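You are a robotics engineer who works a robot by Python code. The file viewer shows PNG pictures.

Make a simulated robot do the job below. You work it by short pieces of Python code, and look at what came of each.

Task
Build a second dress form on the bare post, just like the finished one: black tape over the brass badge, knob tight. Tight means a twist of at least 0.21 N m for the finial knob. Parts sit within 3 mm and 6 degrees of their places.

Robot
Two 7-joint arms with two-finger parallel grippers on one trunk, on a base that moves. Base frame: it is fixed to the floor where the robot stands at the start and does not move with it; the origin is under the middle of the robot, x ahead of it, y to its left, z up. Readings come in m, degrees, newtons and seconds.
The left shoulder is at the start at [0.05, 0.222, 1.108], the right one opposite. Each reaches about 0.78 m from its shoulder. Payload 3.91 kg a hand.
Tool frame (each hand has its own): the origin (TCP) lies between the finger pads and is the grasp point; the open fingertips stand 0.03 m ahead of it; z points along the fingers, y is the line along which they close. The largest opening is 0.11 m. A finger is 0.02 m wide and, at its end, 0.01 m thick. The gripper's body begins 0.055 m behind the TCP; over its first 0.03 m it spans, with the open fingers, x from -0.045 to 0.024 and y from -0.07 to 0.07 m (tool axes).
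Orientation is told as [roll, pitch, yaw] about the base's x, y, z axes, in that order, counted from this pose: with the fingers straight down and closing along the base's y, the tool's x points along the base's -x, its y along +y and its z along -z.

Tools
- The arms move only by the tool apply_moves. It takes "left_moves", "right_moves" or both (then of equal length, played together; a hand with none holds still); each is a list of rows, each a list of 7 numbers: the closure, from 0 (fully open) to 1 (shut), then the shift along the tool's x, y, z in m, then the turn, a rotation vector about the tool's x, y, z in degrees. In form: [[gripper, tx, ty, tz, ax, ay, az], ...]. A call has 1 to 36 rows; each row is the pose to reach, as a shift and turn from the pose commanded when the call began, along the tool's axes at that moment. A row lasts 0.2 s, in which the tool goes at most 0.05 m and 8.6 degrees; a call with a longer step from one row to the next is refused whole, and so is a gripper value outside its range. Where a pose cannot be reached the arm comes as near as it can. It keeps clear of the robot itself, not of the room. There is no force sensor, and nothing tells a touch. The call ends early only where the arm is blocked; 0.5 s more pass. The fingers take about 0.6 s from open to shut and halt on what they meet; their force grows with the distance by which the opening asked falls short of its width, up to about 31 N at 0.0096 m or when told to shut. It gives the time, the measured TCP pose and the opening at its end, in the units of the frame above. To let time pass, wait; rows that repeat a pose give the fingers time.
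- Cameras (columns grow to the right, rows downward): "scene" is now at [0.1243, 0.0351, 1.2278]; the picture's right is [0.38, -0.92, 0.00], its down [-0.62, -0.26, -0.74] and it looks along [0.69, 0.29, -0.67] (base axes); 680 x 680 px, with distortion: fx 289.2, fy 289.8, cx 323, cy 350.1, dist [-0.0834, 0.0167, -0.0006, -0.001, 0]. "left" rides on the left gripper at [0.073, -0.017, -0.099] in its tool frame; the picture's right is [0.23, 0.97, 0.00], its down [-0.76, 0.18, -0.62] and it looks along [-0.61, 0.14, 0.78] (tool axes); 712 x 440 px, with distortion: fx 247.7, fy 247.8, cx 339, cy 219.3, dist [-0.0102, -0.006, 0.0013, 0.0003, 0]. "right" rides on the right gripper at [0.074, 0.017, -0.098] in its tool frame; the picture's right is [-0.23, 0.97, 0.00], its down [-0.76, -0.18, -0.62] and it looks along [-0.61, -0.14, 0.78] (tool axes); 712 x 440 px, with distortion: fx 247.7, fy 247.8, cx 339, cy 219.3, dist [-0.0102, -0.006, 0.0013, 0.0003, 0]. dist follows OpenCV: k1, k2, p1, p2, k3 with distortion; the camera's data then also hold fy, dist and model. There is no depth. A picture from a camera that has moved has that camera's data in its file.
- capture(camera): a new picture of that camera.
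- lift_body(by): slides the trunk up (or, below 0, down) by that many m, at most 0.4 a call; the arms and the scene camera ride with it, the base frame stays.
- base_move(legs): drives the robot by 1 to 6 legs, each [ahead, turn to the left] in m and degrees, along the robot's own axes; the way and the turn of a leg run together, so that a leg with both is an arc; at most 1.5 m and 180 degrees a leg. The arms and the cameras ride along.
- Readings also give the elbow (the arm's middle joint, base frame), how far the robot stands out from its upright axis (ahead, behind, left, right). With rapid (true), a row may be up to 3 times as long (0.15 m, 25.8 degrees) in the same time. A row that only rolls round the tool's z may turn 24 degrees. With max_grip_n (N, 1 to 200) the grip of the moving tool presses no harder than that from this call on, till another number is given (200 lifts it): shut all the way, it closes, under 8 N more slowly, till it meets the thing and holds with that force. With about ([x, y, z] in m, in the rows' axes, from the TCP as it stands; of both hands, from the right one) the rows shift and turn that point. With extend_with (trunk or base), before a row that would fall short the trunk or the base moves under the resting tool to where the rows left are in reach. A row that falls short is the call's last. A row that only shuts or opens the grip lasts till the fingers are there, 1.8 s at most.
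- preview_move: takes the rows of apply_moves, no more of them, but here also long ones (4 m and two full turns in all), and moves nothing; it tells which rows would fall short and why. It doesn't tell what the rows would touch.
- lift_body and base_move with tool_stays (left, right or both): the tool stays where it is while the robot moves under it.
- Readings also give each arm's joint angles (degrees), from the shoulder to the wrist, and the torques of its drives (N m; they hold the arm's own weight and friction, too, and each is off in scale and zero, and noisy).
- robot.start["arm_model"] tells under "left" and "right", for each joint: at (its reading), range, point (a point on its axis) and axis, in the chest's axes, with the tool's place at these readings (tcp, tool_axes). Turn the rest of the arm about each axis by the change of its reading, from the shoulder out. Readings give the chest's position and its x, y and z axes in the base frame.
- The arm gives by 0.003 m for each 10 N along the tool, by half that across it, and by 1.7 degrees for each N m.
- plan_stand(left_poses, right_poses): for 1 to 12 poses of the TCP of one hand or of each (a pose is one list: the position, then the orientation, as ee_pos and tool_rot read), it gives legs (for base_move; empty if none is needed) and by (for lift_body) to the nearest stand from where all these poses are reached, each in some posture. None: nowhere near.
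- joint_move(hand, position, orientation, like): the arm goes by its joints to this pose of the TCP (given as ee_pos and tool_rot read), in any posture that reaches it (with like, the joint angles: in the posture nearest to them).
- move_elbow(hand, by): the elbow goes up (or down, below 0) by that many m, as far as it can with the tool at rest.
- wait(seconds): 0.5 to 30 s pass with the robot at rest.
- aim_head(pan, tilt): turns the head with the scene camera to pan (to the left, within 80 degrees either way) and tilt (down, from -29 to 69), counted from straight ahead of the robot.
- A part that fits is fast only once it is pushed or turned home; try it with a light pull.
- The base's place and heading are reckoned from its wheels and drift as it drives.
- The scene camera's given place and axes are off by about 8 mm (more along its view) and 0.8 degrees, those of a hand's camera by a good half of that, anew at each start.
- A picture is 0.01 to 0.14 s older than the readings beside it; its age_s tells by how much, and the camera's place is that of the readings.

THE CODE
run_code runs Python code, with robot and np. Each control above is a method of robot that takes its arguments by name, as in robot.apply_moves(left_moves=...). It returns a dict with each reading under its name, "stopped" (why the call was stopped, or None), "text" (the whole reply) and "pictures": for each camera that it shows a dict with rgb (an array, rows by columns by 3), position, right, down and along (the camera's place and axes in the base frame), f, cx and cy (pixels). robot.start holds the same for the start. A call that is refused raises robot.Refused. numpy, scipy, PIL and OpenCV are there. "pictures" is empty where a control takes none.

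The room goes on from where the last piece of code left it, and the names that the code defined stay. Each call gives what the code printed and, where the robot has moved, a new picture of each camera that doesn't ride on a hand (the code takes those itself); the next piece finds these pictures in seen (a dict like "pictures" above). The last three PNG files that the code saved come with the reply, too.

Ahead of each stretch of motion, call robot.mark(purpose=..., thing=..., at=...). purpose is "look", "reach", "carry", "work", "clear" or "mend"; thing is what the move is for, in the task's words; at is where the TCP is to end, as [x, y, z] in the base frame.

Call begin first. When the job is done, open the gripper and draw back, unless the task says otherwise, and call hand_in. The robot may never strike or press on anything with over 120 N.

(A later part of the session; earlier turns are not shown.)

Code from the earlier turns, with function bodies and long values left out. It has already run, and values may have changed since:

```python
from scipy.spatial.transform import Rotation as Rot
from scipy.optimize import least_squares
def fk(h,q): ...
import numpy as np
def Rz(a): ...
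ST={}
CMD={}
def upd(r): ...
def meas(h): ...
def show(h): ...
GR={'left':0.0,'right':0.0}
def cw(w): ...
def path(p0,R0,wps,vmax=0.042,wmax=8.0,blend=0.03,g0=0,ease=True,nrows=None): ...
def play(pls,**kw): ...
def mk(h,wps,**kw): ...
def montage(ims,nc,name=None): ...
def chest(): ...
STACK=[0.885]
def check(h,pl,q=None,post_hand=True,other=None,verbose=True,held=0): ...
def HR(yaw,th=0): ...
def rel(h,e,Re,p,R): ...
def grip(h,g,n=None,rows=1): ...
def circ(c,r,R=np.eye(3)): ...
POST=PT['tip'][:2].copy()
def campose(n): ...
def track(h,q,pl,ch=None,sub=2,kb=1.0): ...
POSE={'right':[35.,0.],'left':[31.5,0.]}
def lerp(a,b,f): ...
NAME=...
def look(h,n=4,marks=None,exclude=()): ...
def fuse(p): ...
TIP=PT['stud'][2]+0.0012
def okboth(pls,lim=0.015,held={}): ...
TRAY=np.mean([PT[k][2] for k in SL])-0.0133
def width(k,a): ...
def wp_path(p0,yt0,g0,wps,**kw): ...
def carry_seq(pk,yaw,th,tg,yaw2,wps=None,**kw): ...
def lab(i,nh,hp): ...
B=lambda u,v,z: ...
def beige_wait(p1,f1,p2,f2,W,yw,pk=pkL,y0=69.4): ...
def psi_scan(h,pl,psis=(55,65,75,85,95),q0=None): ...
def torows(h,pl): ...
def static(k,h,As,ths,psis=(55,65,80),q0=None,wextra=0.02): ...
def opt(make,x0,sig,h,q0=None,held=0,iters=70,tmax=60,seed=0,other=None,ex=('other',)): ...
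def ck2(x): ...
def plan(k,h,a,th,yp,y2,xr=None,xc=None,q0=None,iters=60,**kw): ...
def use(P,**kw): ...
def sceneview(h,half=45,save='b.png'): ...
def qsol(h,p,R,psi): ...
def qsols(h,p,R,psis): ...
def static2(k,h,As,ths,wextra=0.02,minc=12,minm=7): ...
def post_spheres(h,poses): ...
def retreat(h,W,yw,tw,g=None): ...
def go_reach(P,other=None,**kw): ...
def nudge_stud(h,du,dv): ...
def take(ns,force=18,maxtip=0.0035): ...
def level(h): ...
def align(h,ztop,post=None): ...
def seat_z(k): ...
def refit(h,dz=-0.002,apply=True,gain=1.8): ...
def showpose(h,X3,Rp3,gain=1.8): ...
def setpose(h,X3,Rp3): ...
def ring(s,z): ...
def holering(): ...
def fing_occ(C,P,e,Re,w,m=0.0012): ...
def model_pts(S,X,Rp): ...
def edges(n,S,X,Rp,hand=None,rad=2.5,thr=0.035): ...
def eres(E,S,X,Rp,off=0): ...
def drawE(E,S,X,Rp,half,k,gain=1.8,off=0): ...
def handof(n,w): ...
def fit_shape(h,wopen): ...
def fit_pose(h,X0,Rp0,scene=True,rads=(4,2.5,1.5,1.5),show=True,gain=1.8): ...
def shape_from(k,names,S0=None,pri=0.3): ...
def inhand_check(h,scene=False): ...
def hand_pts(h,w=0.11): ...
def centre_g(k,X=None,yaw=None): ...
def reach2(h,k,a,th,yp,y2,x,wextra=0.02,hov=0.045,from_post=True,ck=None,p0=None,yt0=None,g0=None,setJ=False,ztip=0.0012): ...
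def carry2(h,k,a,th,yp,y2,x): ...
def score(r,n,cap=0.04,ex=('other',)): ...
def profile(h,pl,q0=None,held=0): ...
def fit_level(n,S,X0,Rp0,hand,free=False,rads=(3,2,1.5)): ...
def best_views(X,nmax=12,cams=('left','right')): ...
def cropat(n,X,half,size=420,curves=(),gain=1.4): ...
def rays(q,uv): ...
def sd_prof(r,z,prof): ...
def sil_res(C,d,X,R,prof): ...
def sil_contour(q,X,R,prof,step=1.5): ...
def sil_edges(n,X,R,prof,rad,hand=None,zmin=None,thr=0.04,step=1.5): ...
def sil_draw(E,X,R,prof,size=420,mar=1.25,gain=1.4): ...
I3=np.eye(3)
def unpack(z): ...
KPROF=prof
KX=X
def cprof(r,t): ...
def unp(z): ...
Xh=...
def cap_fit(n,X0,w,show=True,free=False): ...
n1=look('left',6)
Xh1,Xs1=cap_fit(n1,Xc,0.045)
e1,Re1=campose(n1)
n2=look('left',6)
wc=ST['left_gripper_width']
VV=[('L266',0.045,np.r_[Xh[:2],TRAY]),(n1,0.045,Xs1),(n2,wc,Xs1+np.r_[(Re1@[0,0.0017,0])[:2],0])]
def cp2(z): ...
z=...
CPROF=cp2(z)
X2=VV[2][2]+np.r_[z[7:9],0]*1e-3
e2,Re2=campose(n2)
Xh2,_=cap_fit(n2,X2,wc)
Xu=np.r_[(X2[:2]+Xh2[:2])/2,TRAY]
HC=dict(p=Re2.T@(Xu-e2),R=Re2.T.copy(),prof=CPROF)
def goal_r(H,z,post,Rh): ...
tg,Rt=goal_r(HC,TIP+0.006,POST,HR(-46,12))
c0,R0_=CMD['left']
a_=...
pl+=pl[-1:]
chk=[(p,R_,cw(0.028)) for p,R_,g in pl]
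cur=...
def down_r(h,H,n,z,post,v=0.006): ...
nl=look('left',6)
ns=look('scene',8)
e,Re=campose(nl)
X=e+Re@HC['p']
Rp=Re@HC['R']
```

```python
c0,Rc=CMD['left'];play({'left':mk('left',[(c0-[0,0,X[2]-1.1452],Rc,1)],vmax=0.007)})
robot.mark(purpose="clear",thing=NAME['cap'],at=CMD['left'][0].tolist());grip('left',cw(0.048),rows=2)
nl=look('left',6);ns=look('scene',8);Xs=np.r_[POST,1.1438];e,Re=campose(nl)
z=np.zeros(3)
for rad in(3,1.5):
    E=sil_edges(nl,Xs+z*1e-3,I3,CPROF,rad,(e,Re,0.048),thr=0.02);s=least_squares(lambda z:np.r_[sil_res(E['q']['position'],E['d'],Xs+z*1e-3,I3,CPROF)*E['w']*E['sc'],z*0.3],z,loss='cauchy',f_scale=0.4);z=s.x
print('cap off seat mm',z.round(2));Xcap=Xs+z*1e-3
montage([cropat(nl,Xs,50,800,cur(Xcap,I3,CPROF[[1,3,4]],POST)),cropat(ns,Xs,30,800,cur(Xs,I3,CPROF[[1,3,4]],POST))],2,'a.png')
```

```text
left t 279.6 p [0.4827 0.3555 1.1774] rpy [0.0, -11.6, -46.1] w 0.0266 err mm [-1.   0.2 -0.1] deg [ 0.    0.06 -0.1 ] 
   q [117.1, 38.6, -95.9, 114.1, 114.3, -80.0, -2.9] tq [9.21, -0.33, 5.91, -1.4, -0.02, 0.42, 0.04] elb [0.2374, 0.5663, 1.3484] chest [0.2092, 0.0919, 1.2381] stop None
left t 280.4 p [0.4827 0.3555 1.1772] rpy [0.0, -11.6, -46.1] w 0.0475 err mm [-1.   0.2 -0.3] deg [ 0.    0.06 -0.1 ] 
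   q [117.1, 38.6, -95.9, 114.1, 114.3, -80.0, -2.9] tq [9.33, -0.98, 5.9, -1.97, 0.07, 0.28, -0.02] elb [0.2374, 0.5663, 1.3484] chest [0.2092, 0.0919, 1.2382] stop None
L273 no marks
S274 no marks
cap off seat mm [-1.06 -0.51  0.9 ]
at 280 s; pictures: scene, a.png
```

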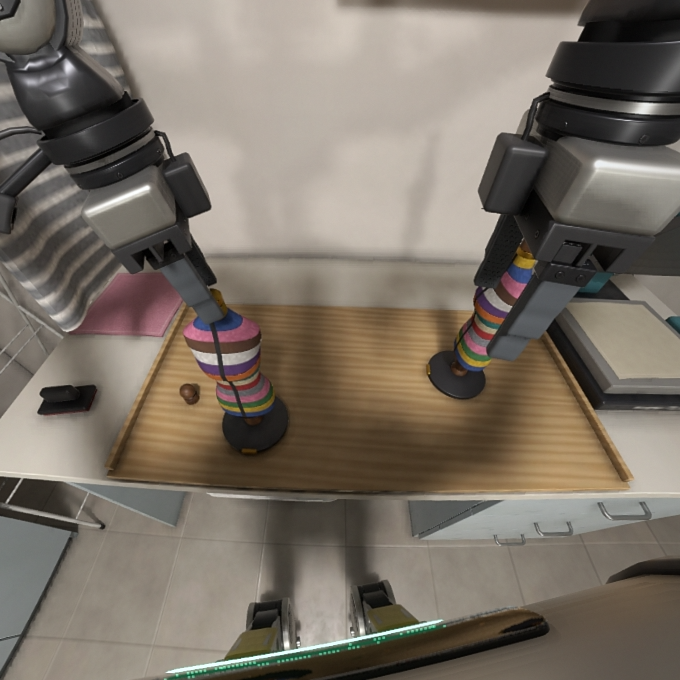

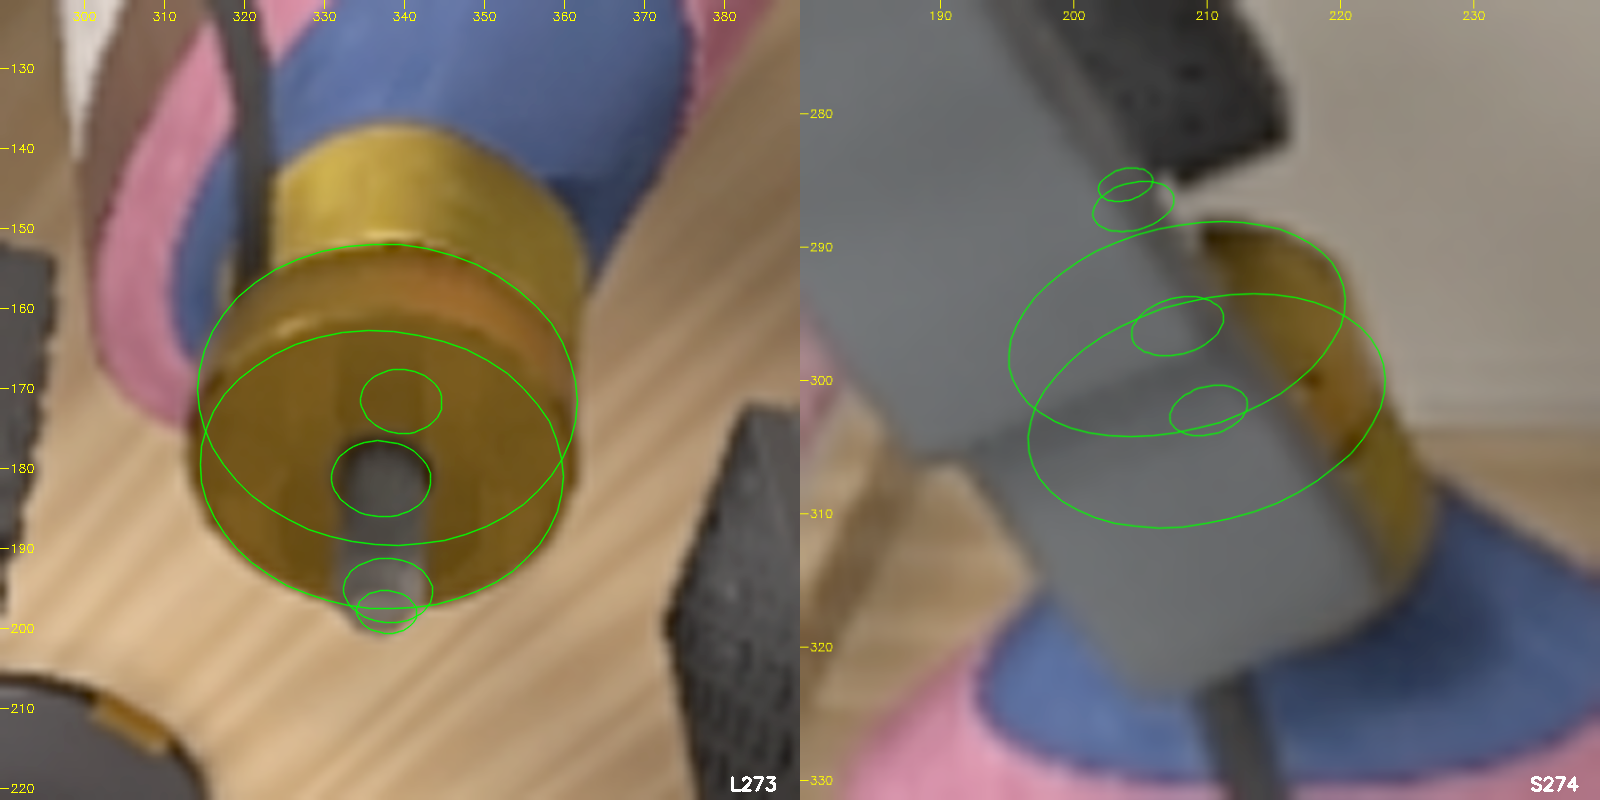

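```python
STACK[0]=1.152;gk=cw(0.046)
def knob_path(x,full=True):
    yk=x[6];Rk=HR(yk,0);pkk=np.r_[KX[:2],TRAY+0.033];hv=pkk+[0,0,0.05];c0=CMD['left'][0]
    pl=wp_path(c0,POSE['left'],GR['left'],[(c0+[-0.012,0.012,0.03],-46,12,gk),(x[:3],lerp(-46,yk,.5),8,gk),(x[3:6],yk,2,gk),(hv,yk,0,gk)],blend=0.035)
    return pl+path(hv,Rk,[(pkk,Rk,gk)],g0=gk,vmax=0.025) if full else pl+pl[-1:]
def opt2(make,x0,sig,h,skip=2,iters=80,held=0,seed=0):
    rng=np.random.default_rng(seed);best=None;x0=np.array(x0,float);q0=np.array(ST[h+'_joint angles'])
    for it in range(iters):
        x=x0 if best is None else best[1]+rng.normal(size=len(x0))*np.array(sig)*(1 if it<iters/2 else .5)*(rng.random(len(x0))<0.6)
        pl=make(x);o=track(h,q0,pl[:skip]);r=check(h,pl[skip:],o[-1][0] if skip else q0,verbose=False,held=held)
        if r is None: continue
        s,cl=score(r,len(pl))
        if best is None or s<best[0]: best=(s,x,cl,r,len(pl))
    print('score',round(best[0],1),'rows',best[4],'x',best[1].round(3).tolist(),best[2],'jm',best[3][2].round(),'q',best[3][0].round());return best
b=opt2(knob_path,[0.44,0.44,1.19,0.465,0.478,1.03,-46],[.015,.015,.02,.008,.008,.02,6],'left');xk=b[1];profile('left',knob_path(xk));psi_scan('left',knob_path(xk)[2:],q0=None)
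```

```text
score 16.2 rows 15 x [0.42, 0.45, 1.197, 0.465, 0.49, 1.041, -44.712] {'shirt/hand': (40, 6), 'shirt/arm': (41, 11), 'post/hand': (49, 12), 'stack/hand': (35, 12), 'stack/arm': (57, 12)} jm [ 50.  65.  31.  28.  47.  24. 153.] q [  89.   42. -116.   99.   84.  -64.  -17.]
left po13 po30 st59 sh73 sh62 sh59 sh53 st40 sh40 st38 st38 st38 st38 st35 st35
arm clearance by elbow angle {55: (43, 12, 'shirt'), 65: (41, 12, 'shirt'), 75: (41, 10, 'shirt'), 85: (42, 6, 'shirt'), 95: (43, 6, 'shirt')} tracked psi [84, 83, 77, 74, 72]
at 280 s; pictures: none, as the robot has not moved
```

```python
pl=knob_path(xk,False);yk=xk[6]
def knob_fit(n,X0,w,R0=np.eye(3),mask=(1,1,0,0,0),rads=(4,2,1.5),more=(),zmin=None,pri=1e-3):
    """X0: underside's centre. more: other views (scene) fitted together, each with its own small offset"""
    hand=handof(n,w);m=np.array(mask,float);z=np.zeros(5+3*len(more));pose=lambda z:(X0+(z[:3]*m[:3])*1e-3,Rot.from_rotvec(np.r_[z[3:5]*m[3:5],0],degrees=True).as_matrix()@R0)
    for rad in rads:
        X,R=pose(z);Es=[sil_edges(n,X,R,KPROF,rad,hand,zmin=zmin,thr=0.025)]+[sil_edges(k,X+z[5+3*i:8+3*i]*1e-3,R,KPROF,min(rad,2),hand,zmin=zmin,thr=0.025,step=1) for i,k in enumerate(more)]
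        f=lambda z:np.r_[np.concatenate([sil_res(E['q']['position'],E['d'],pose(z)[0]+(z[2+3*i:5+3*i]*1e-3 if i else 0),pose(z)[1],KPROF)*E['w']*E['sc'] for i,E in enumerate(Es)]),z[:5]*pri,z[5:]*0.7]
        s=least_squares(f,z,loss='cauchy',f_scale=0.4,diff_step=None);z=s.x
    X,R=pose(z);e,Re=hand[:2];print(n,'knob',X.round(4),'shift',z[:3].round(2),'tilt',np.degrees(R[:2,2]).round(1),'other views',z[5:].round(1),'in tool',(Re.T@(X-e)*1e3).round(1),'pts',[len(E['d']) for E in Es],'med',np.median(abs(s.fun)).round(2))
    return X,R,[sil_draw(E,X+(z[2+3*i:5+3*i]*1e-3 if i else 0),R,KPROF,700,1.5) for i,E in enumerate(Es)]
if okboth({'left':pl},0.008):
    robot.mark(purpose="reach",thing=NAME['knob'],at=[KX[0],KX[1],TRAY+0.033]);play({'left':pl});POSE['left']=[yk,0]
    nl=look('left',6);Xk,_,ims=knob_fit(nl,KX,0.046);montage(ims,1,'a.png')
```

```text
left 12 rows; end q [  94.   44. -114.  103.   88.  -69.  -17.] psi 74 jm [ 50.  63.  33.  28.  47.  24. 153.] {'shirt/hand': (40, 8), 'shirt/arm': (42, 10), 'stack/hand': (14, 0), 'stack/arm': (69, 10), 'post/hand': (30, 1)}
preview: every row is in reach
left t 283.0 p [0.4758 0.4865 0.9532] rpy [-0.2, 0.0, -44.8] w 0.0466 err mm [-0.9  0.8 -0.7] deg [-0.14  0.14 -0.09] 
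   q [92.7, 44.5, -111.9, 103.1, 87.4, -70.1, -17.7] tq [10.94, 0.37, 5.96, 0.7, -0.02, 0.17, 0.07] elb [0.2272, 0.5919, 1.2402] chest [0.2104, 0.092, 1.2394] stop None
L275 no marks
L275 knob [0.4771 0.4857 0.8709] shift [0.46 0.   0.  ] tilt [0. 0.] other views [] in tool [-0.   0.9 82.4] pts [92] med 0.17
at 283 s; pictures: scene, a.png
```

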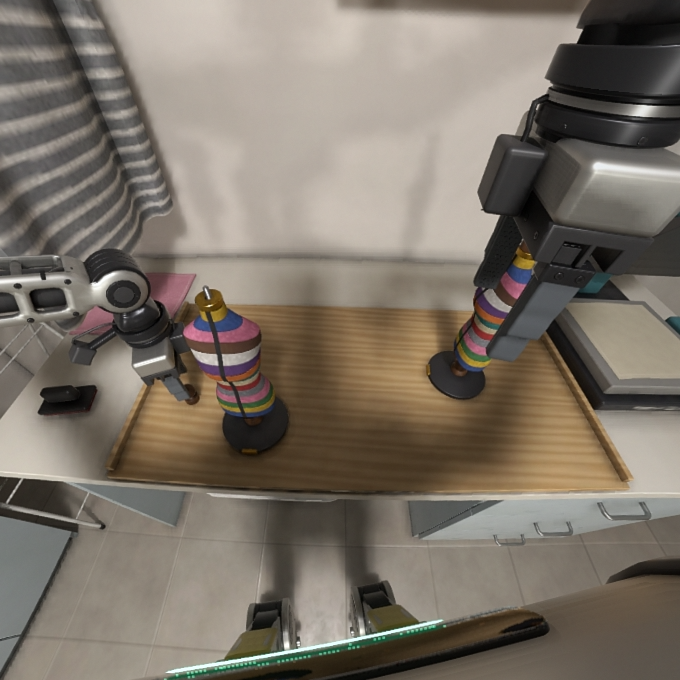

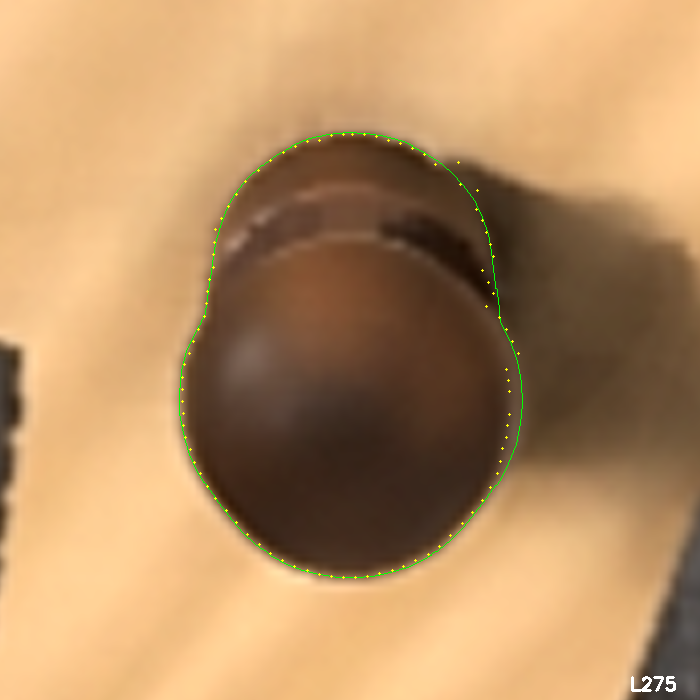

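```python
e,Re=campose(nl);Rk=HR(yk,0);pc,Rc=rel('left',e,Re,np.r_[(Xk[:2]+KX[:2])/2,TRAY+0.033],Rk);pc[2]+=0.7*(meas('left')[0][2]-CMD['left'][0][2])
play({'left':mk('left',[(pc,Rc,gk)],vmax=0.02)})
n1=look('left',6);Xk1,_,ims=knob_fit(n1,KX,0.046);knob_fit(n1,Xk1,0.046,mask=(1,1,1,1,1),rads=(2,1.5));montage(ims,1,'a.png')
```

```text
left t 284.3 p [0.4778 0.4861 0.9028] rpy [-0.1, -0.1, -44.8] w 0.0466 err mm [ 0.8 -0.  -1.2] deg [-0.28  0.08 -0.18] 
   q [88.5, 42.1, -115.2, 99.3, 84.3, -64.3, -17.5] tq [11.07, 0.37, 5.83, 0.92, 0.0, 0.13, 0.03] elb [0.2395, 0.5868, 1.2223] chest [0.2103, 0.0915, 1.2349] stop None
L276 no marks
L276 knob [0.477  0.4862 0.8709] shift [0.32 0.52 0.  ] tilt [0. 0.] other views [] in tool [ 0.9 -0.  32.9] pts [128] med 0.21
L276 knob [0.4775 0.4858 0.8701] shift [ 0.46 -0.4  -0.82] tilt [-0.1  0.2] other views [] in tool [ 0.3  0.  33.7] pts [127] med 0.1
at 284 s; pictures: scene, a.png
```

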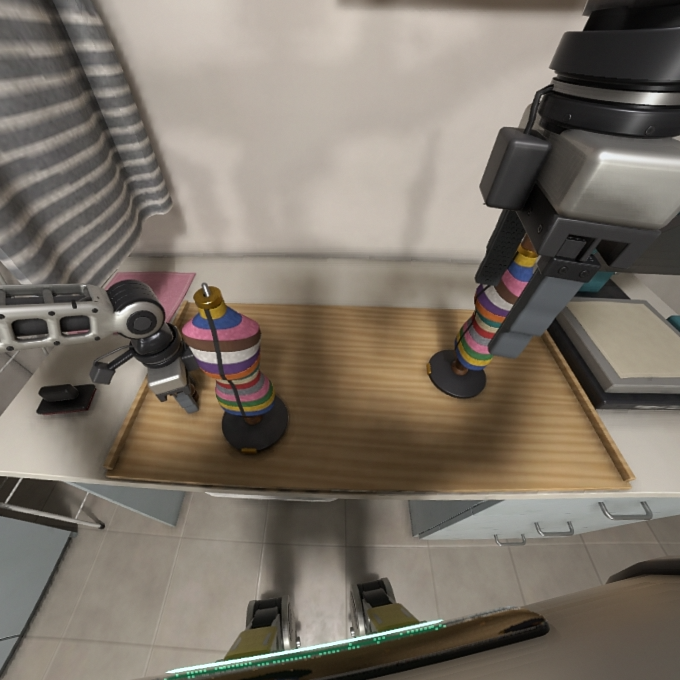

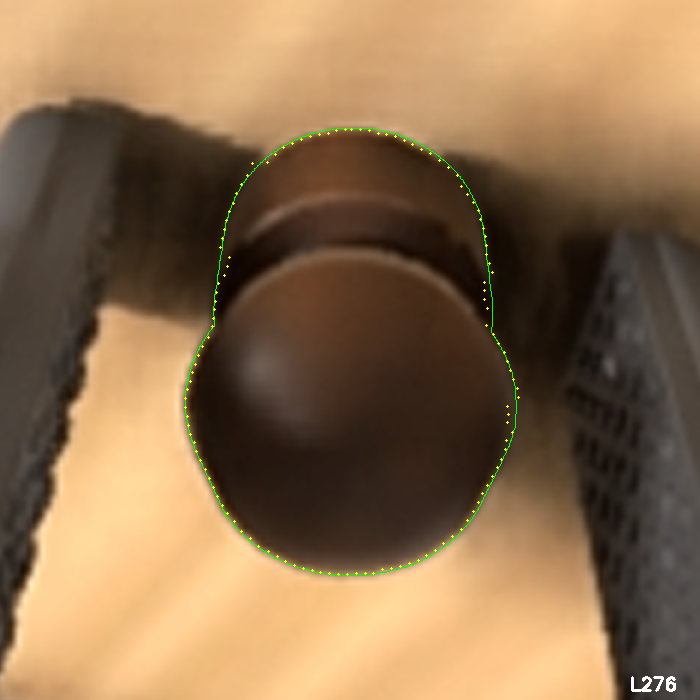

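```python
grip('left',1,30)
n2=look('left',6);wk=ST['left_gripper_width'];Xa,Ra,_=knob_fit(n2,Xk1,wk);Xb,Rb,ims=knob_fit(n2,Xk1,wk,mask=(1,1,1,1,1),pri=0.1)
montage(ims+[cropat(n2,Xk1+[0,0,0.02],75,700,gain=1.6)],2,'a.png')
```

```text
left t 284.8 p [0.4779 0.4863 0.9027] rpy [-0.1, -0.1, -44.8] w 0.0261 err mm [ 0.9  0.2 -1.3] deg [-0.28  0.08 -0.18] 
   q [88.5, 42.1, -115.2, 99.3, 84.3, -64.3, -17.5] tq [10.59, 0.08, 6.01, 0.49, 0.07, 0.1, -0.01] elb [0.2395, 0.5868, 1.2223] chest [0.2103, 0.0915, 1.2349] stop None
L277 no marks
L277 knob [0.4774 0.4865 0.8709] shift [0.4  0.33 0.  ] tilt [0. 0.] other views [] in tool [ 0.8  0.3 32.8] pts [71] med 0.25
L277 knob [0.4779 0.4863 0.8702] shift [ 0.91  0.08 -0.7 ] tilt [-0.7 -0.2] other views [] in tool [ 0.3  0.5 33.5] pts [71] med 0.08
at 285 s; pictures: scene, a.png
```

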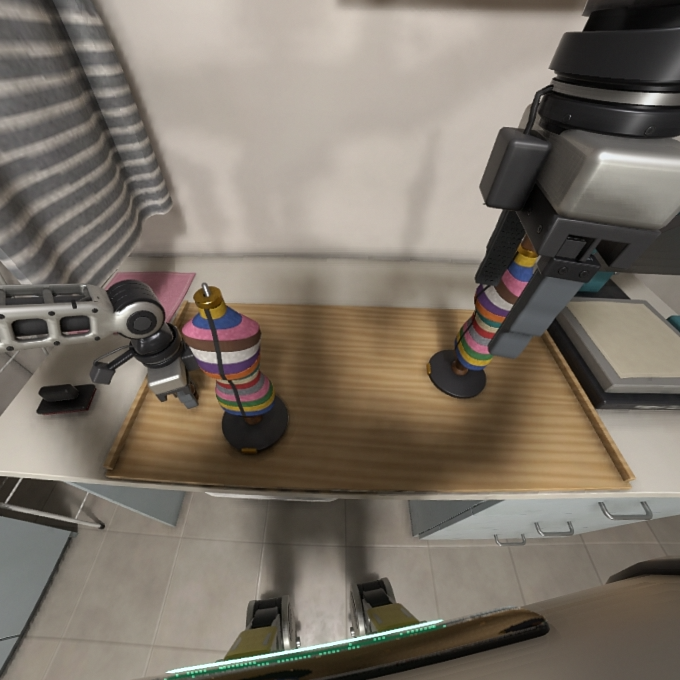

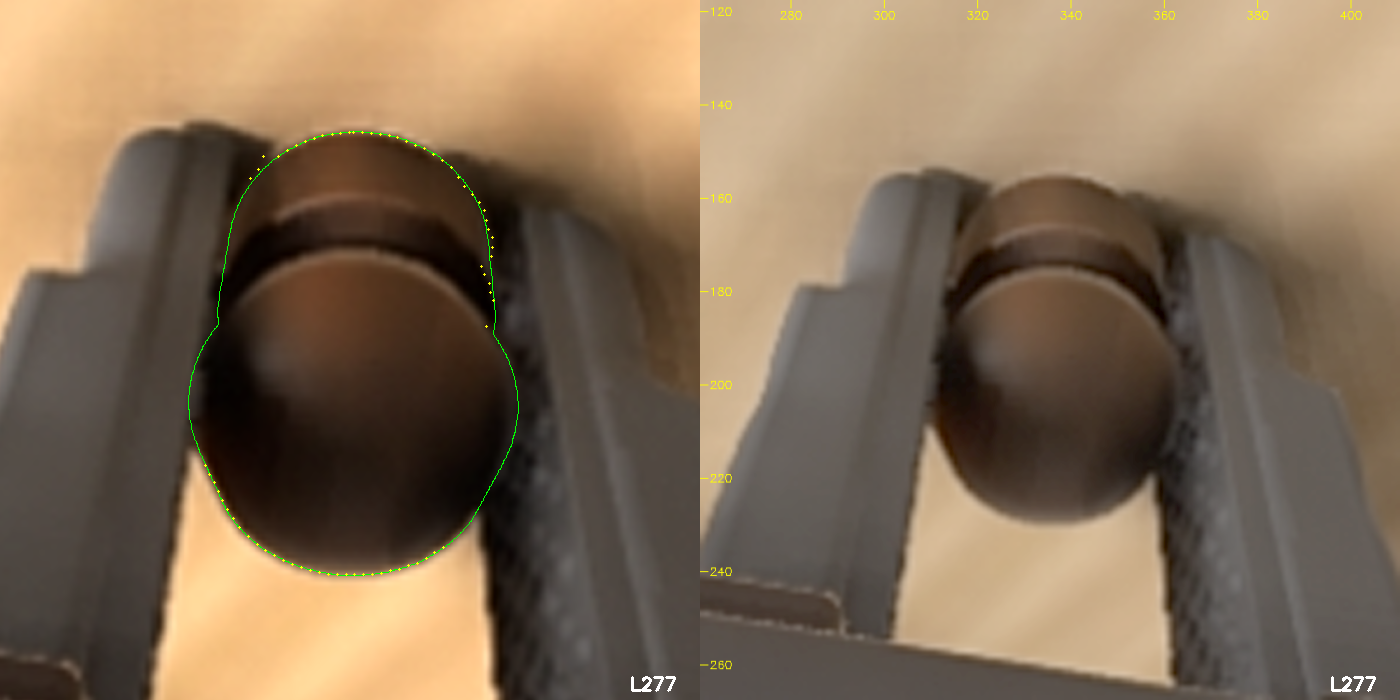

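```python
e2,Re2=campose(n2);HK=dict(p=np.array([0.0005,0.0004,0.0332]),R=Re2.T.copy(),prof=KPROF)
Y0=118
def knob_carry(x,gw=1):
    tg,Rt=goal_r(HK,TIP+0.006,POST,HR(Y0,0));c0=CMD['left'][0]
    a_=wp_path(c0,POSE['left'],gw,[(c0+[-0.002,0.002,0.04],yk,0,gw),(x[:3],lerp(yk,Y0,np.clip(x[6],0,1)),0,gw),(x[3:6],lerp(yk,Y0,np.clip(x[7],0,1)),0,gw),(np.r_[tg[:2],1.228],Y0,0,gw)],blend=0.035)
    pl=a_+path(a_[-1][0],a_[-1][1],[(tg,Rt,gw)],vmax=0.018,g0=gw);return pl+pl[-1:]
b=opt2(lambda x:knob_carry(x,cw(0.027))[:-3],[0.44,0.48,1.06,0.44,0.43,1.21,0.15,0.6],[.015,.015,.025,.015,.015,.015,.1,.1],'left',skip=1,held=0.014);xkc=b[1]
pl=knob_carry(xkc,cw(0.027));profile('left',pl);r=check('left',pl)
tg=pl[-1][0];st=[(tg-[0,0,0.02],HR(y,0),cw(0.027)) for y in np.arange(Y0,Y0-331,-15)];check('left',st,r[0])
```

```text
score 25.2 rows 24 x [0.433, 0.482, 1.064, 0.445, 0.44, 1.221, 0.15, 0.746] {'shirt/hand': (36, 3), 'shirt/arm': (44, 0), 'post/hand': (42, 18), 'stack/hand': (37, 2)} jm [29. 47. 30. 28. 29. 21. 21.] q [ 141.   24. -117.  103.  135.  -81.  150.]
left st36 st39 st37 st37 sh36 sh39 st44 st42 st45 po49 st53 st55 st60 st66 st68 st72 po72 po63 po51 po42 po36 po34 po34 po29 po17 po12 po12
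left 27 rows; end q [ 144.   22. -124.  105.  137.  -75.  147.] psi 46 jm [26. 45. 23. 28. 27. 21. 21.] {'shirt/hand': (36, 4), 'shirt/arm': (41, 0), 'post/hand': (42, 19), 'stack/hand': (24, 26), 'stack/arm': (59, 0)}
left 23 rows; end q [ 108.   30.  -83.  107.  110. -100. -164.] psi 87 jm [27. 44. 21. 37. 28. 15.  8.] {'stack/hand': (4, 20)}
at 285 s; pictures: none, as the robot has not moved
```

```python
pl=knob_carry(xkc)
if okboth({'left':knob_carry(xkc,cw(0.027))},0.01,{'left':0.014}):
    robot.mark(purpose="carry",thing='finial knob onto the stud',at=(pl[-1][0]-[0,0,0.015]).tolist());play({'left':pl});POSE['left']=[Y0,0]
    nl=look('left',6);ns=look('scene',8);e,Re=campose(nl);X=e+Re@HK['p'];Rp=Re@HK['R'];print(X,(X[:2]-POST)*1e3)
    Xb,Rb,ims=knob_fit(nl,X,wk,Rp,mask=(1,1,1,1,1),pri=0.1,more=[ns],rads=(2.5,1.5))
    montage(ims+[cropat(nl,X-[0,0,0.006],55,700,cur(X,Rp,KPROF[[1,2]],POST)+[circ(np.r_[POST,1.1523],0.0128)]),cropat(ns,X-[0,0,0.005],30,700,cur(X,Rp,KPROF[[1,2]],POST)+[circ(np.r_[POST,1.1523],0.0128)])],2,'a.png')
```

```text
left 27 rows; end q [ 144.   22. -124.  105.  137.  -75.  147.] psi 46 jm [26. 45. 23. 28. 27. 21. 21.] {'shirt/hand': (36, 4), 'shirt/arm': (41, 0), 'post/hand': (42, 19), 'stack/hand': (24, 26), 'stack/arm': (59, 0), 'post/held': (65, 0), 'stack/held': (65, 0)}
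preview: every row is in reach
left t 290.5 p [0.4877 0.3524 1.2043] rpy [-0.1, 0.0, 117.9] w 0.0261 err mm [ 0.2 -1.  -0.7] deg [-0.07 -0.08 -0.1 ] 
   q [132.2, 27.4, -109.3, 105.5, 126.1, -83.3, 155.9] tq [9.09, 0.19, 5.44, -2.61, 0.0, 0.22, 0.01] elb [0.2528, 0.5171, 1.4116] chest [0.2118, 0.0923, 1.2377] stop None
L278 no marks
S279 no marks
[0.4878 0.3527 1.171 ] [ 0.4629 -0.1775]
L278 knob [0.4881 0.3525 1.1719] shift [ 0.3  -0.19  0.89] tilt [ 0.8 -0.9] other views [-1.8 -0.  -0.7] in tool [ 0.8  0.2 32.3] pts [72, 42] med 0.1
at 291 s; pictures: scene, a.png
```

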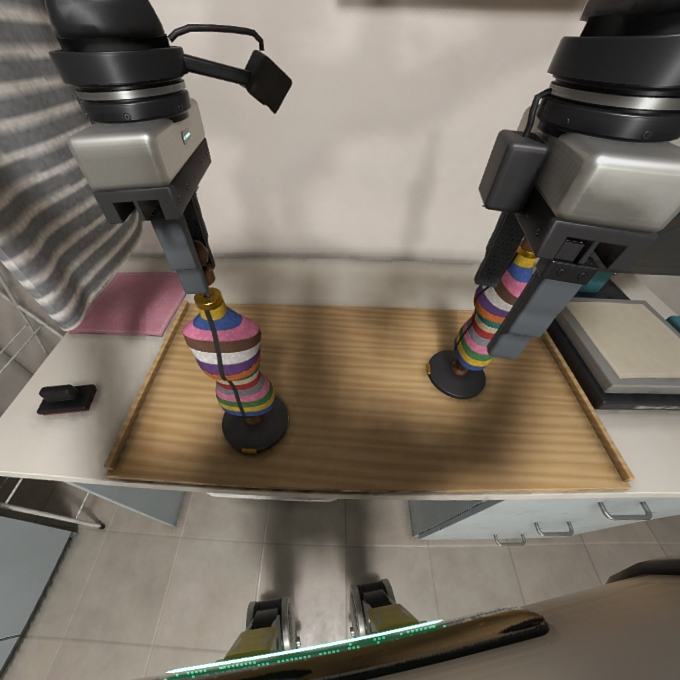

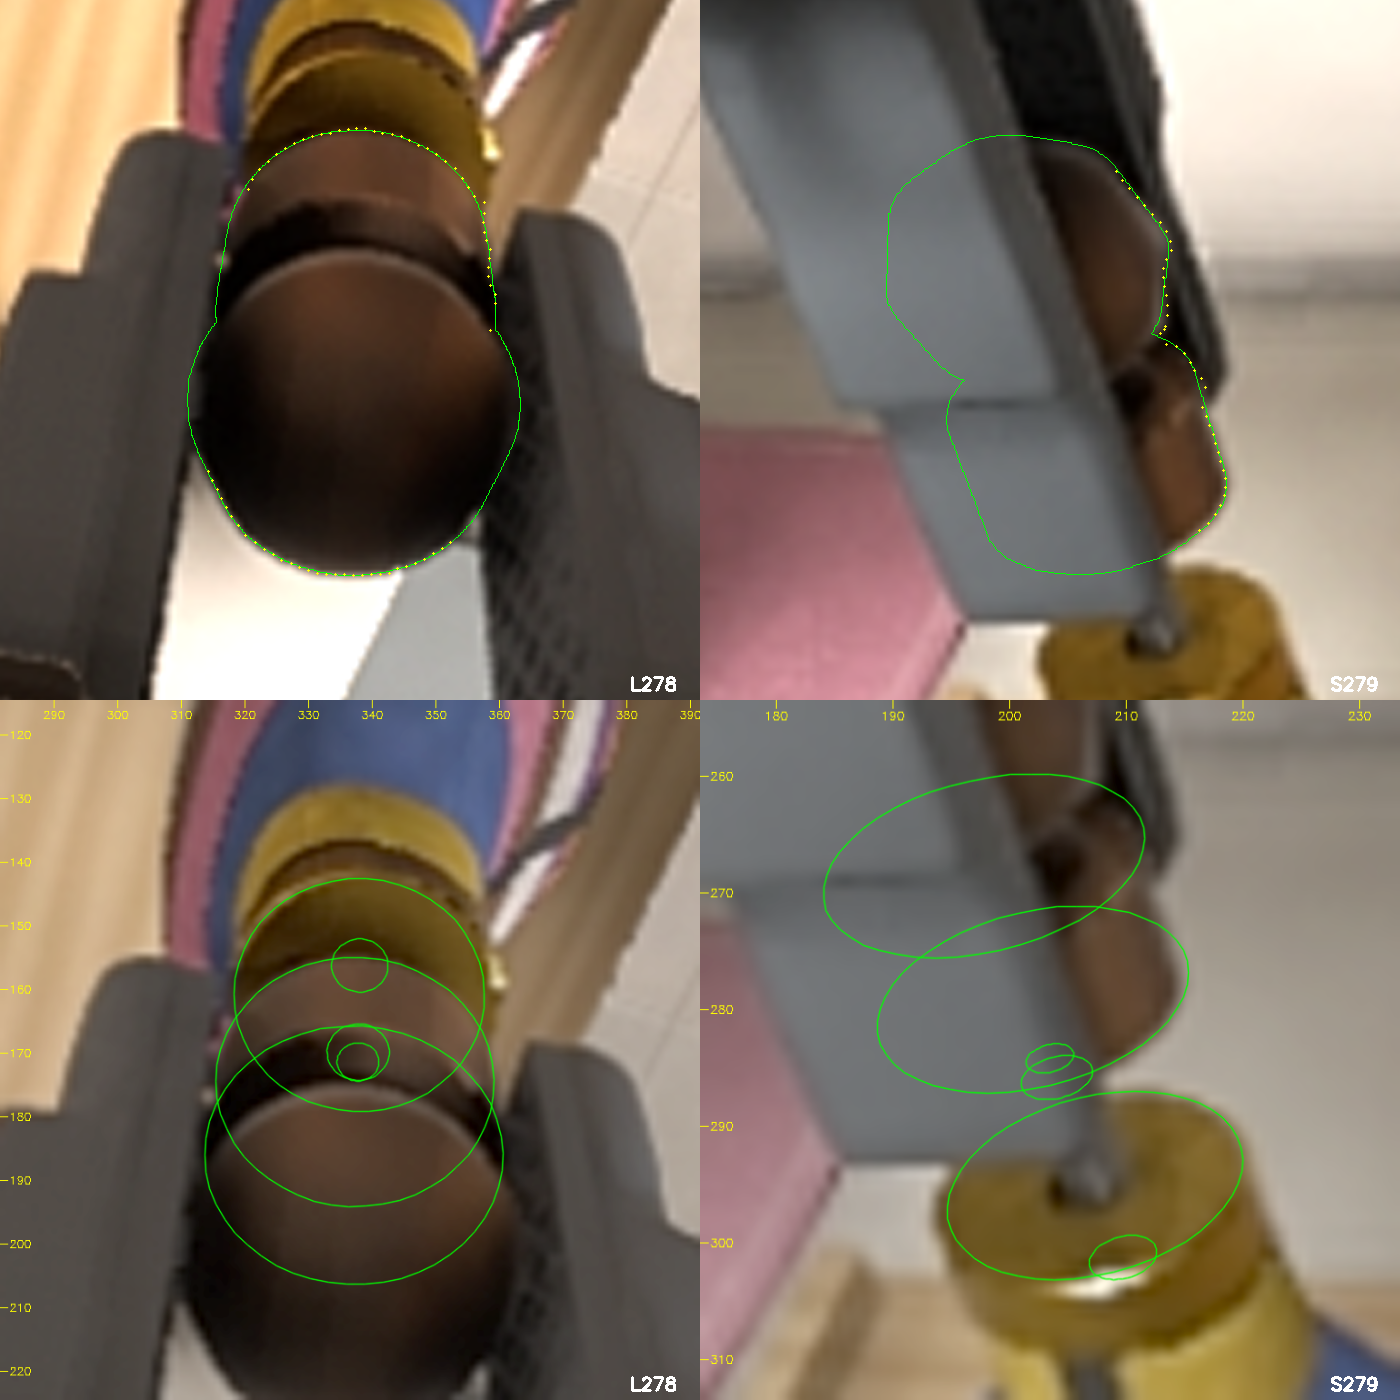

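```python
def jac(h,q):
    c,C=chest();q=np.array(q,float);p,R,_,_=fk(h,q);Jm=np.zeros((6,7))
    for i in range(7):
        d=q.copy();d[i]+=0.01;p2,R2,_,_=fk(h,d);Jm[:3,i]=C@(p2-p)/np.radians(0.01);Jm[3:,i]=C@Rot.from_matrix(R2@R.T).as_rotvec()/np.radians(0.01)
    return Jm
TQ0=np.array(ST['left_joint torques']);print(jac('left',ST['left_joint angles']).round(2))
def force(h='left'):
    Jm=jac(h,ST[h+'_joint angles']);d=np.array(ST[h+'_joint torques'])-TQ0;w=1/np.array([.5,.6,.4,.6,.15,.15,.05]);A=np.c_[Jm[:3].T,Jm[5]]
    F=np.linalg.lstsq(np.vstack([A*w[:,None],np.diag([.1,.1,.03,1])]),np.r_[d*w,0,0,0,0],rcond=None)[0];print('hand pushes with (N)',F[:3].round(1),'twist',F[3].round(2),'dtq',d.round(2));return F
def knob_state(tag=''):
    nl=look('left',4);ns=look('scene',6);e,Re=campose(nl);X=e+Re@HK['p'];Rp=Re@HK['R'];print(tag,'underside by hand',X.round(4),((X[:2]-POST)*1e3).round(1));force()
    Xb,Rb,ims=knob_fit(nl,X,ST['left_gripper_width'],Rp,mask=(1,1,1,1,1),pri=0.1,more=[ns],rads=(2.5,1.5),zmin=0.001)
    montage([ims[0],cropat(ns,np.r_[POST,1.168],34,700,cur(X,Rp,KPROF[[1,2,6]],POST)[:3])],2,'a.png');return nl,ns,X
down_r('left',HK,nl,1.1615,POST+[0.0002,-0.0005],v=0.005)
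nl,ns,X=knob_state()
```

```text
[[ 0.03 -0.02  0.05 -0.24 -0.12  0.15  0.  ]
 [ 0.02  0.24 -0.22 -0.13 -0.15 -0.12 -0.  ]
 [ 0.32  0.1   0.24 -0.17 -0.    0.    0.  ]
 [ 0.52 -0.57 -0.32  0.29 -0.78 -0.62 -0.  ]
 [-0.85 -0.35 -0.74  0.52  0.61 -0.79 -0.  ]
 [ 0.    0.74 -0.6  -0.8   0.11 -0.    1.  ]]
correction mm [-0.2 -0.4 -9.5] deg [0.1 0.1 0. ]
left t 291.8 p [0.4872 0.3531 1.1947] rpy [-0.1, 0.1, 117.9] w 0.0261 err mm [-0.1  0.  -0.8] deg [-0.22 -0.25 -0.1 ] 
   q [131.4, 27.5, -109.8, 106.5, 125.2, -82.2, 156.5] tq [9.03, -0.31, 5.4, -2.63, -0.02, 0.22, 0.04] elb [0.2525, 0.5199, 1.4109] chest [0.2118, 0.0923, 1.2377] stop None
L280 no marks
S281 no marks
 underside by hand [0.4871 0.353  1.1624] [-0.2  0.1]
hand pushes with (N) [ 0.1 -0.1 -0.3] twist 0.03 dtq [-0.06 -0.5  -0.04 -0.02 -0.02  0.    0.03]
L280 knob [0.4873 0.3528 1.1629] shift [ 0.16 -0.2   0.52] tilt [ 0.7 -0.4] other views [-0.2 -0.  -1.3] in tool [ 0.8  0.3 32.7] pts [73, 39] med 0.13
at 292 s; pictures: scene, a.png
```

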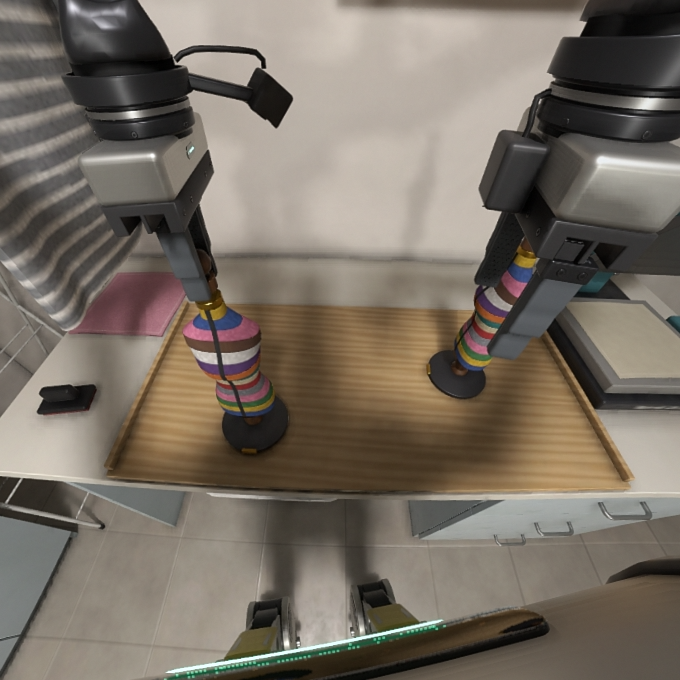

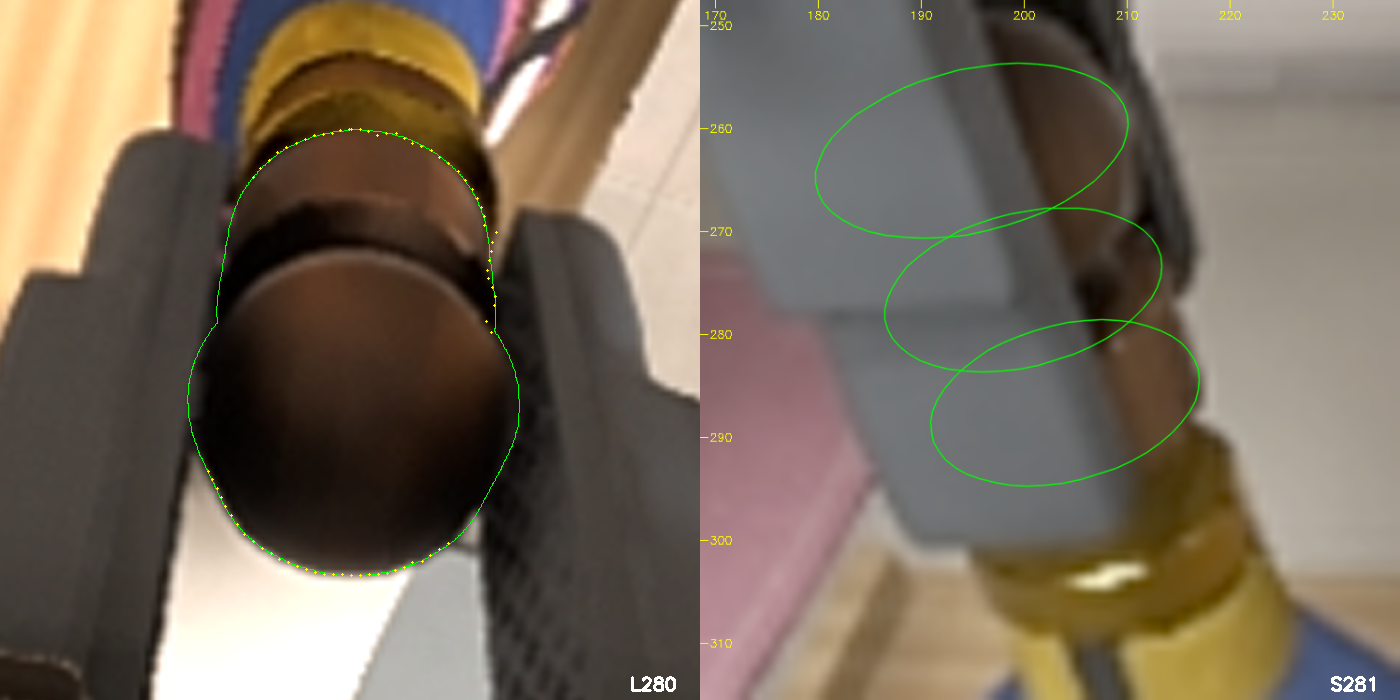

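```python
robot.mark(purpose="work",thing='finial knob: seat it on the thread',at=[POST[0],POST[1],1.187])
for i in range(3):
    c0,Rc=CMD['left'];play({'left':[(c0-[0,0,0.003],Rc,1)]});F=force()
    if F[2]<-3.5: break
nl,ns,X=knob_state()
```

```text
left t 292.5 p [0.4866 0.3522 1.1917] rpy [-0.2, 0.1, 117.9] w 0.0261 err mm [-0.7 -0.9 -0.8] deg [-0.17 -0.34 -0.1 ] 
   q [131.2, 27.6, -109.9, 106.9, 124.8, -81.8, 156.8] tq [9.24, 0.01, 5.32, -2.94, 0.17, -0.03, -0.02] elb [0.2524, 0.5185, 1.4137] chest [0.212, 0.0923, 1.2377] stop None
hand pushes with (N) [-1.4  0.2  0.5] twist -0.03 dtq [ 0.15 -0.18 -0.12 -0.33  0.17 -0.25 -0.03]
left t 292.9 p [0.4868 0.3525 1.1906] rpy [-0.3, 0.1, 117.8] w 0.0257 err mm [-0.5 -0.6  1.1] deg [-0.12 -0.42 -0.2 ] 
   q [131.0, 27.5, -110.0, 107.1, 124.6, -81.5, 156.9] tq [8.11, -0.35, 4.41, -2.1, 0.05, 0.05, -0.01] elb [0.2521, 0.5217, 1.4121] chest [0.2118, 0.092, 1.2377] stop None
hand pushes with (N) [-0.8  0.4 -3.3] twist -0.02 dtq [-0.98 -0.54 -1.03  0.51  0.05 -0.17 -0.02]
left t 293.3 p [0.4868 0.3525 1.1906] rpy [-0.3, 0.2, 117.8] w 0.0256 err mm [-0.5 -0.6  4.1] deg [-0.21 -0.47 -0.2 ] 
   q [130.9, 27.5, -110.0, 107.0, 124.5, -81.5, 156.9] tq [6.24, -1.34, 3.38, -1.23, 0.07, 0.26, 0.01] elb [0.2555, 0.5179, 1.4079] chest [0.2113, 0.092, 1.2378] stop None
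hand pushes with (N) [ 0.1 -0.6 -8.9] twist -0.0 dtq [-2.85 -1.53 -2.06  1.38  0.07  0.04  0.  ]
L282 no marks
S283 no marks
 underside by hand [0.4872 0.3525 1.1568] [-0.2 -0.4]
hand pushes with (N) [ 0.1 -0.6 -8.9] twist -0.0 dtq [-2.85 -1.53 -2.06  1.38  0.07  0.04  0.  ]
L282 knob [0.4875 0.3522 1.158 ] shift [ 0.31 -0.29  1.19] tilt [ 0.7 -1.2] other views [-0.2  0.  -2.3] in tool [ 0.9  0.3 32. ] pts [70, 35] med 0.1
at 293 s; pictures: scene, a.png
```

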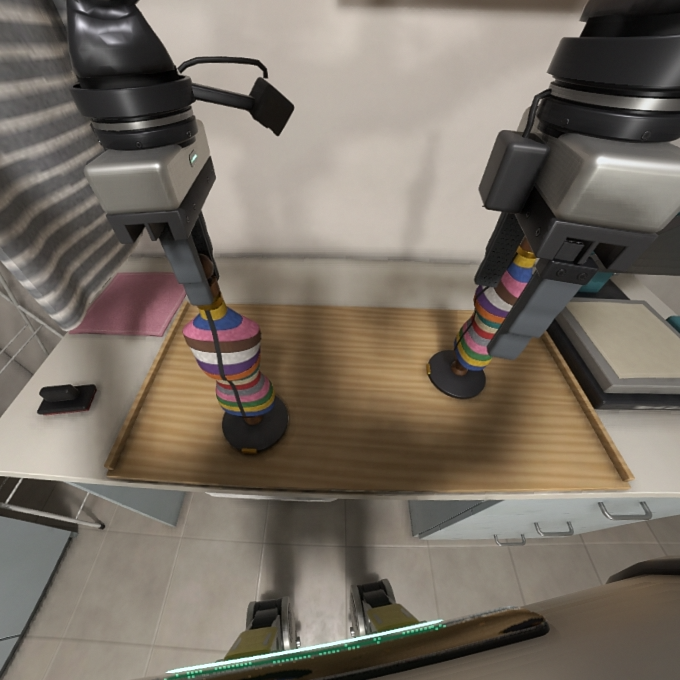

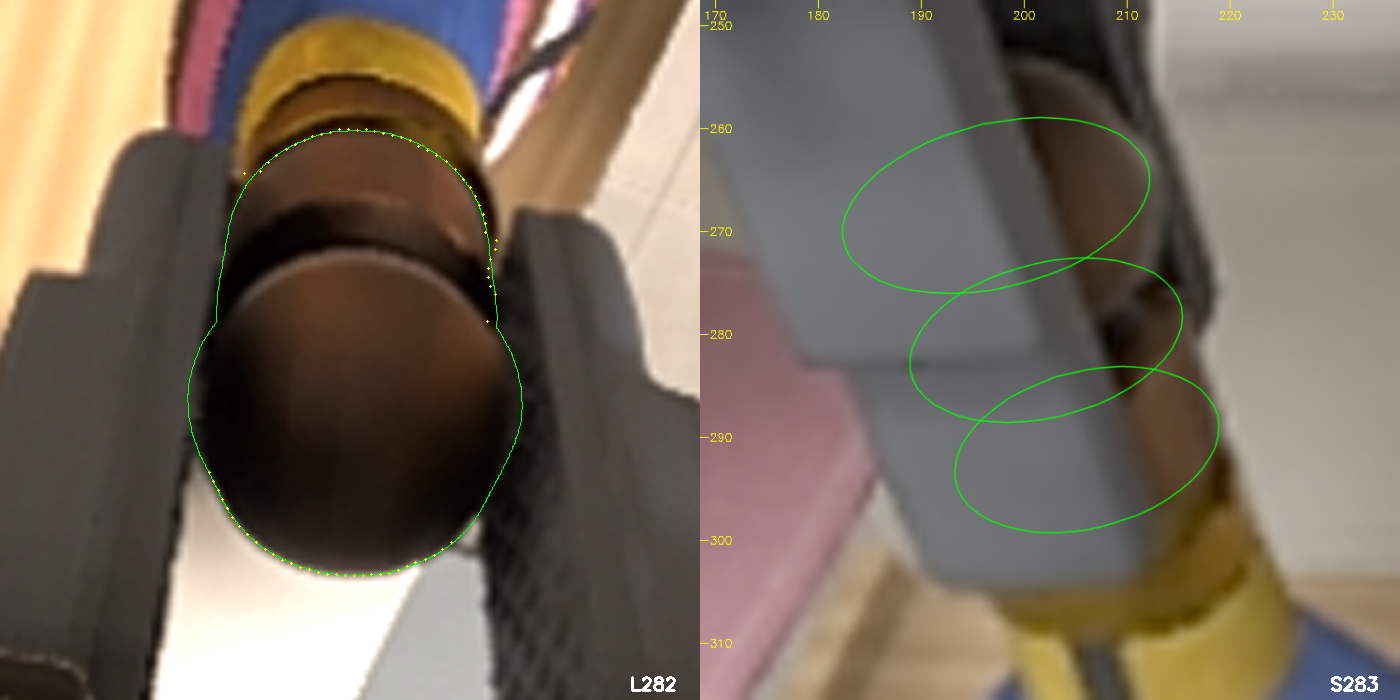

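```python
TLOG=[]
def roll(h,deg,g=1,step=22,ease=True,**kw):
    """pure roll about the tool's z; deg>0 = clockwise seen from above"""
    c0,R0_=CMD[h];n=max(1,int(np.ceil(abs(deg)/step)));w=np.ones(n+(1 if ease and n>2 else 0))
    if len(w)>n: w[0]=w[-1]=0.5
    a=np.cumsum(w)/w.sum()*deg;r=upd(robot.apply_moves(**{h+'_moves':[[float(g),0,0,0,0,0,float(x)] for x in a]},**kw))
    CMD[h]=(c0,R0_@Rz(deg));GR[h]=g;POSE[h][0]-=deg
    if r['stopped']: print('STOPPED',r['text'])
    show(h);p,R=meas(h);lag=Rot.from_matrix(CMD[h][1]@R.T).as_rotvec(degrees=True)[2];TLOG.append((round(POSE[h][0]),g,ST[h+'_joint torques'][6],round(lag,2),p[2]));return r
robot.mark(purpose="work",thing='finial knob: screw it on',at=[POST[0],POST[1],1.186])
roll('left',165);nl,ns,X=knob_state()
```

```text
left t 295.5 p [0.4864 0.3517 1.1891] rpy [0.1, 0.0, -46.8] w 0.0256 err mm [-0.9 -1.4  2.6] deg [-0.11 -0.19  0.2 ] 
   q [111.5, 30.0, -87.2, 106.9, 111.8, -97.2, 0.5] tq [7.2, 0.14, 3.62, -0.38, -0.12, -0.25, -0.06] elb [0.2805, 0.5496, 1.3368] chest [0.2116, 0.0918, 1.2375] stop None
L284 no marks
S285 no marks
 underside by hand [0.4879 0.3526 1.1568] [ 0.5 -0.2]
hand pushes with (N) [-1.6  1.7 -6.1] twist -0.08 dtq [-1.89 -0.05 -1.82  2.23 -0.12 -0.47 -0.07]
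L284 knob [0.4879 0.3523 1.1562] shift [-0.   -0.38 -0.57] tilt [0.4 0. ] other views [-1.  -0.1 -0.6] in tool [ 0.2  0.1 33.8] pts [69, 33] med 0.09
at 295 s; pictures: scene, a.png
```

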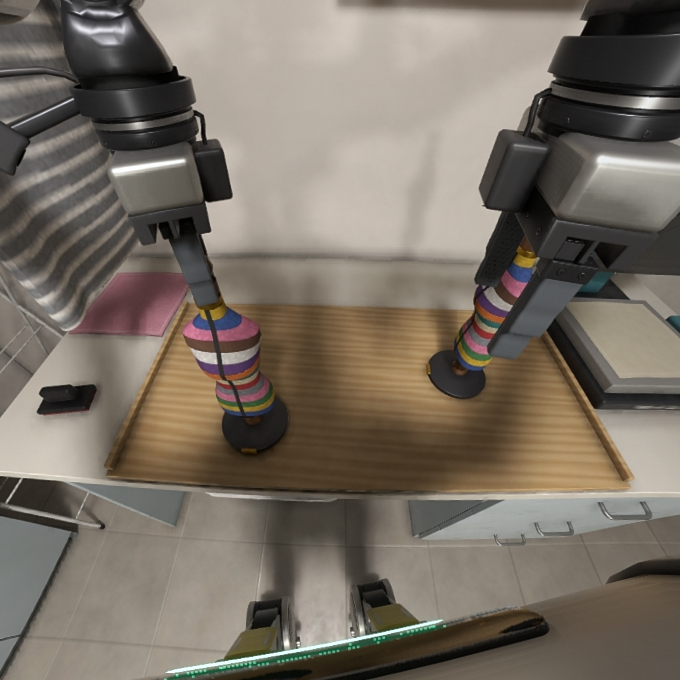

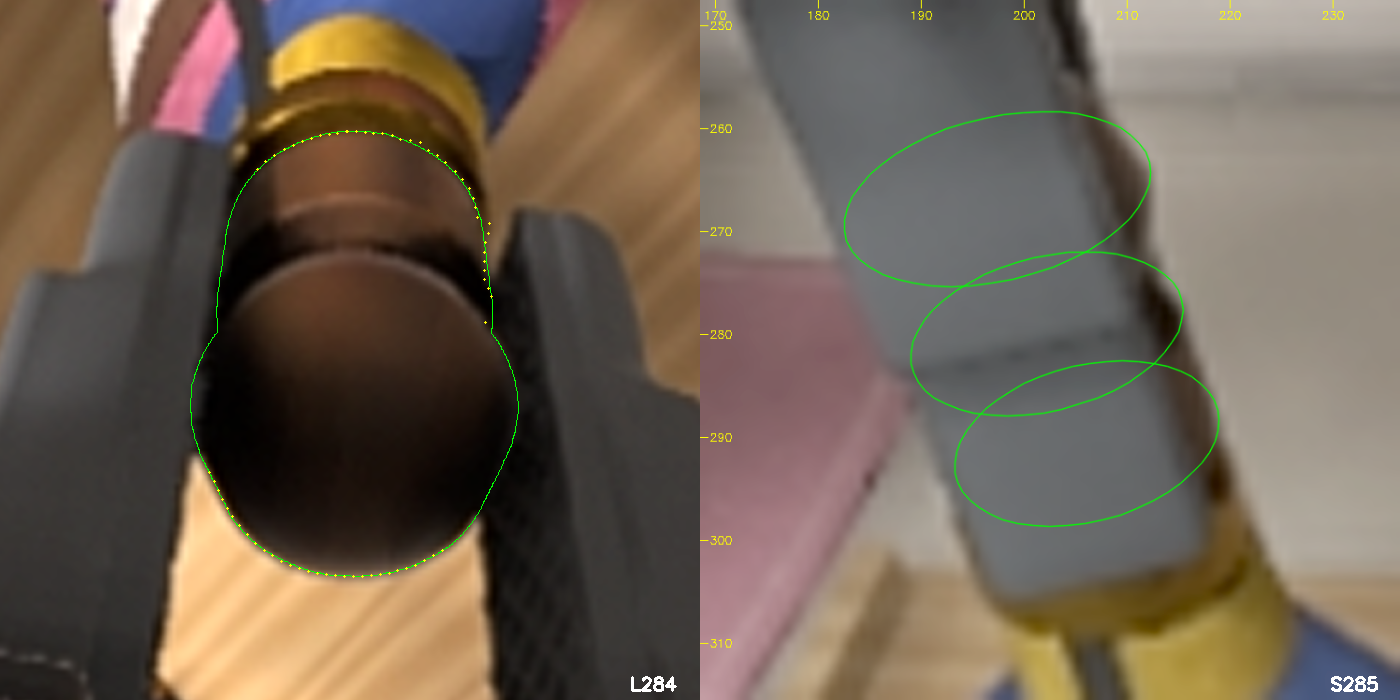

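```python
robot.mark(purpose='work',thing='finial knob: screw it on',at=[0.4873,0.3531,1.1865])
r=roll('left',162)
print(TLOG)
nl,ns,X=knob_state('after stroke 1')
```

```text
left t 297.6 p [0.4863 0.3518 1.1886] rpy [-0.2, 0.0, 151.0] w 0.0256 err mm [-1.  -1.3  2.1] deg [-0.   -0.21 -0.  ] 
   q [104.1, 29.1, -78.6, 106.9, 107.4, -103.6, -159.3] tq [8.23, -0.72, 4.13, -0.58, -0.01, -0.05, 0.01] elb [0.2926, 0.5503, 1.3046] chest [0.2115, 0.0923, 1.2374] stop None
[(-47, 1, -0.06, np.float64(-0.2), np.float64(1.1891)), (-209, 1, 0.01, np.float64(0.0), np.float64(1.1886))]
L286 no marks
S287 no marks
after stroke 1 underside by hand [0.4873 0.352  1.1561] [-0.1 -0.9]
hand pushes with (N) [-1.3  0.3 -4. ] twist -0.01 dtq [-0.86 -0.91 -1.31  2.03 -0.01 -0.27  0.  ]
L286 knob [0.4872 0.3521 1.1561] shift [-0.09  0.07  0.06] tilt [ 0.  -0.1] other views [-0.3 -0.2 -0.4] in tool [ 0.4  0.4 33.1] pts [67, 38] med 0.1
at 298 s; pictures: scene, a.png
```

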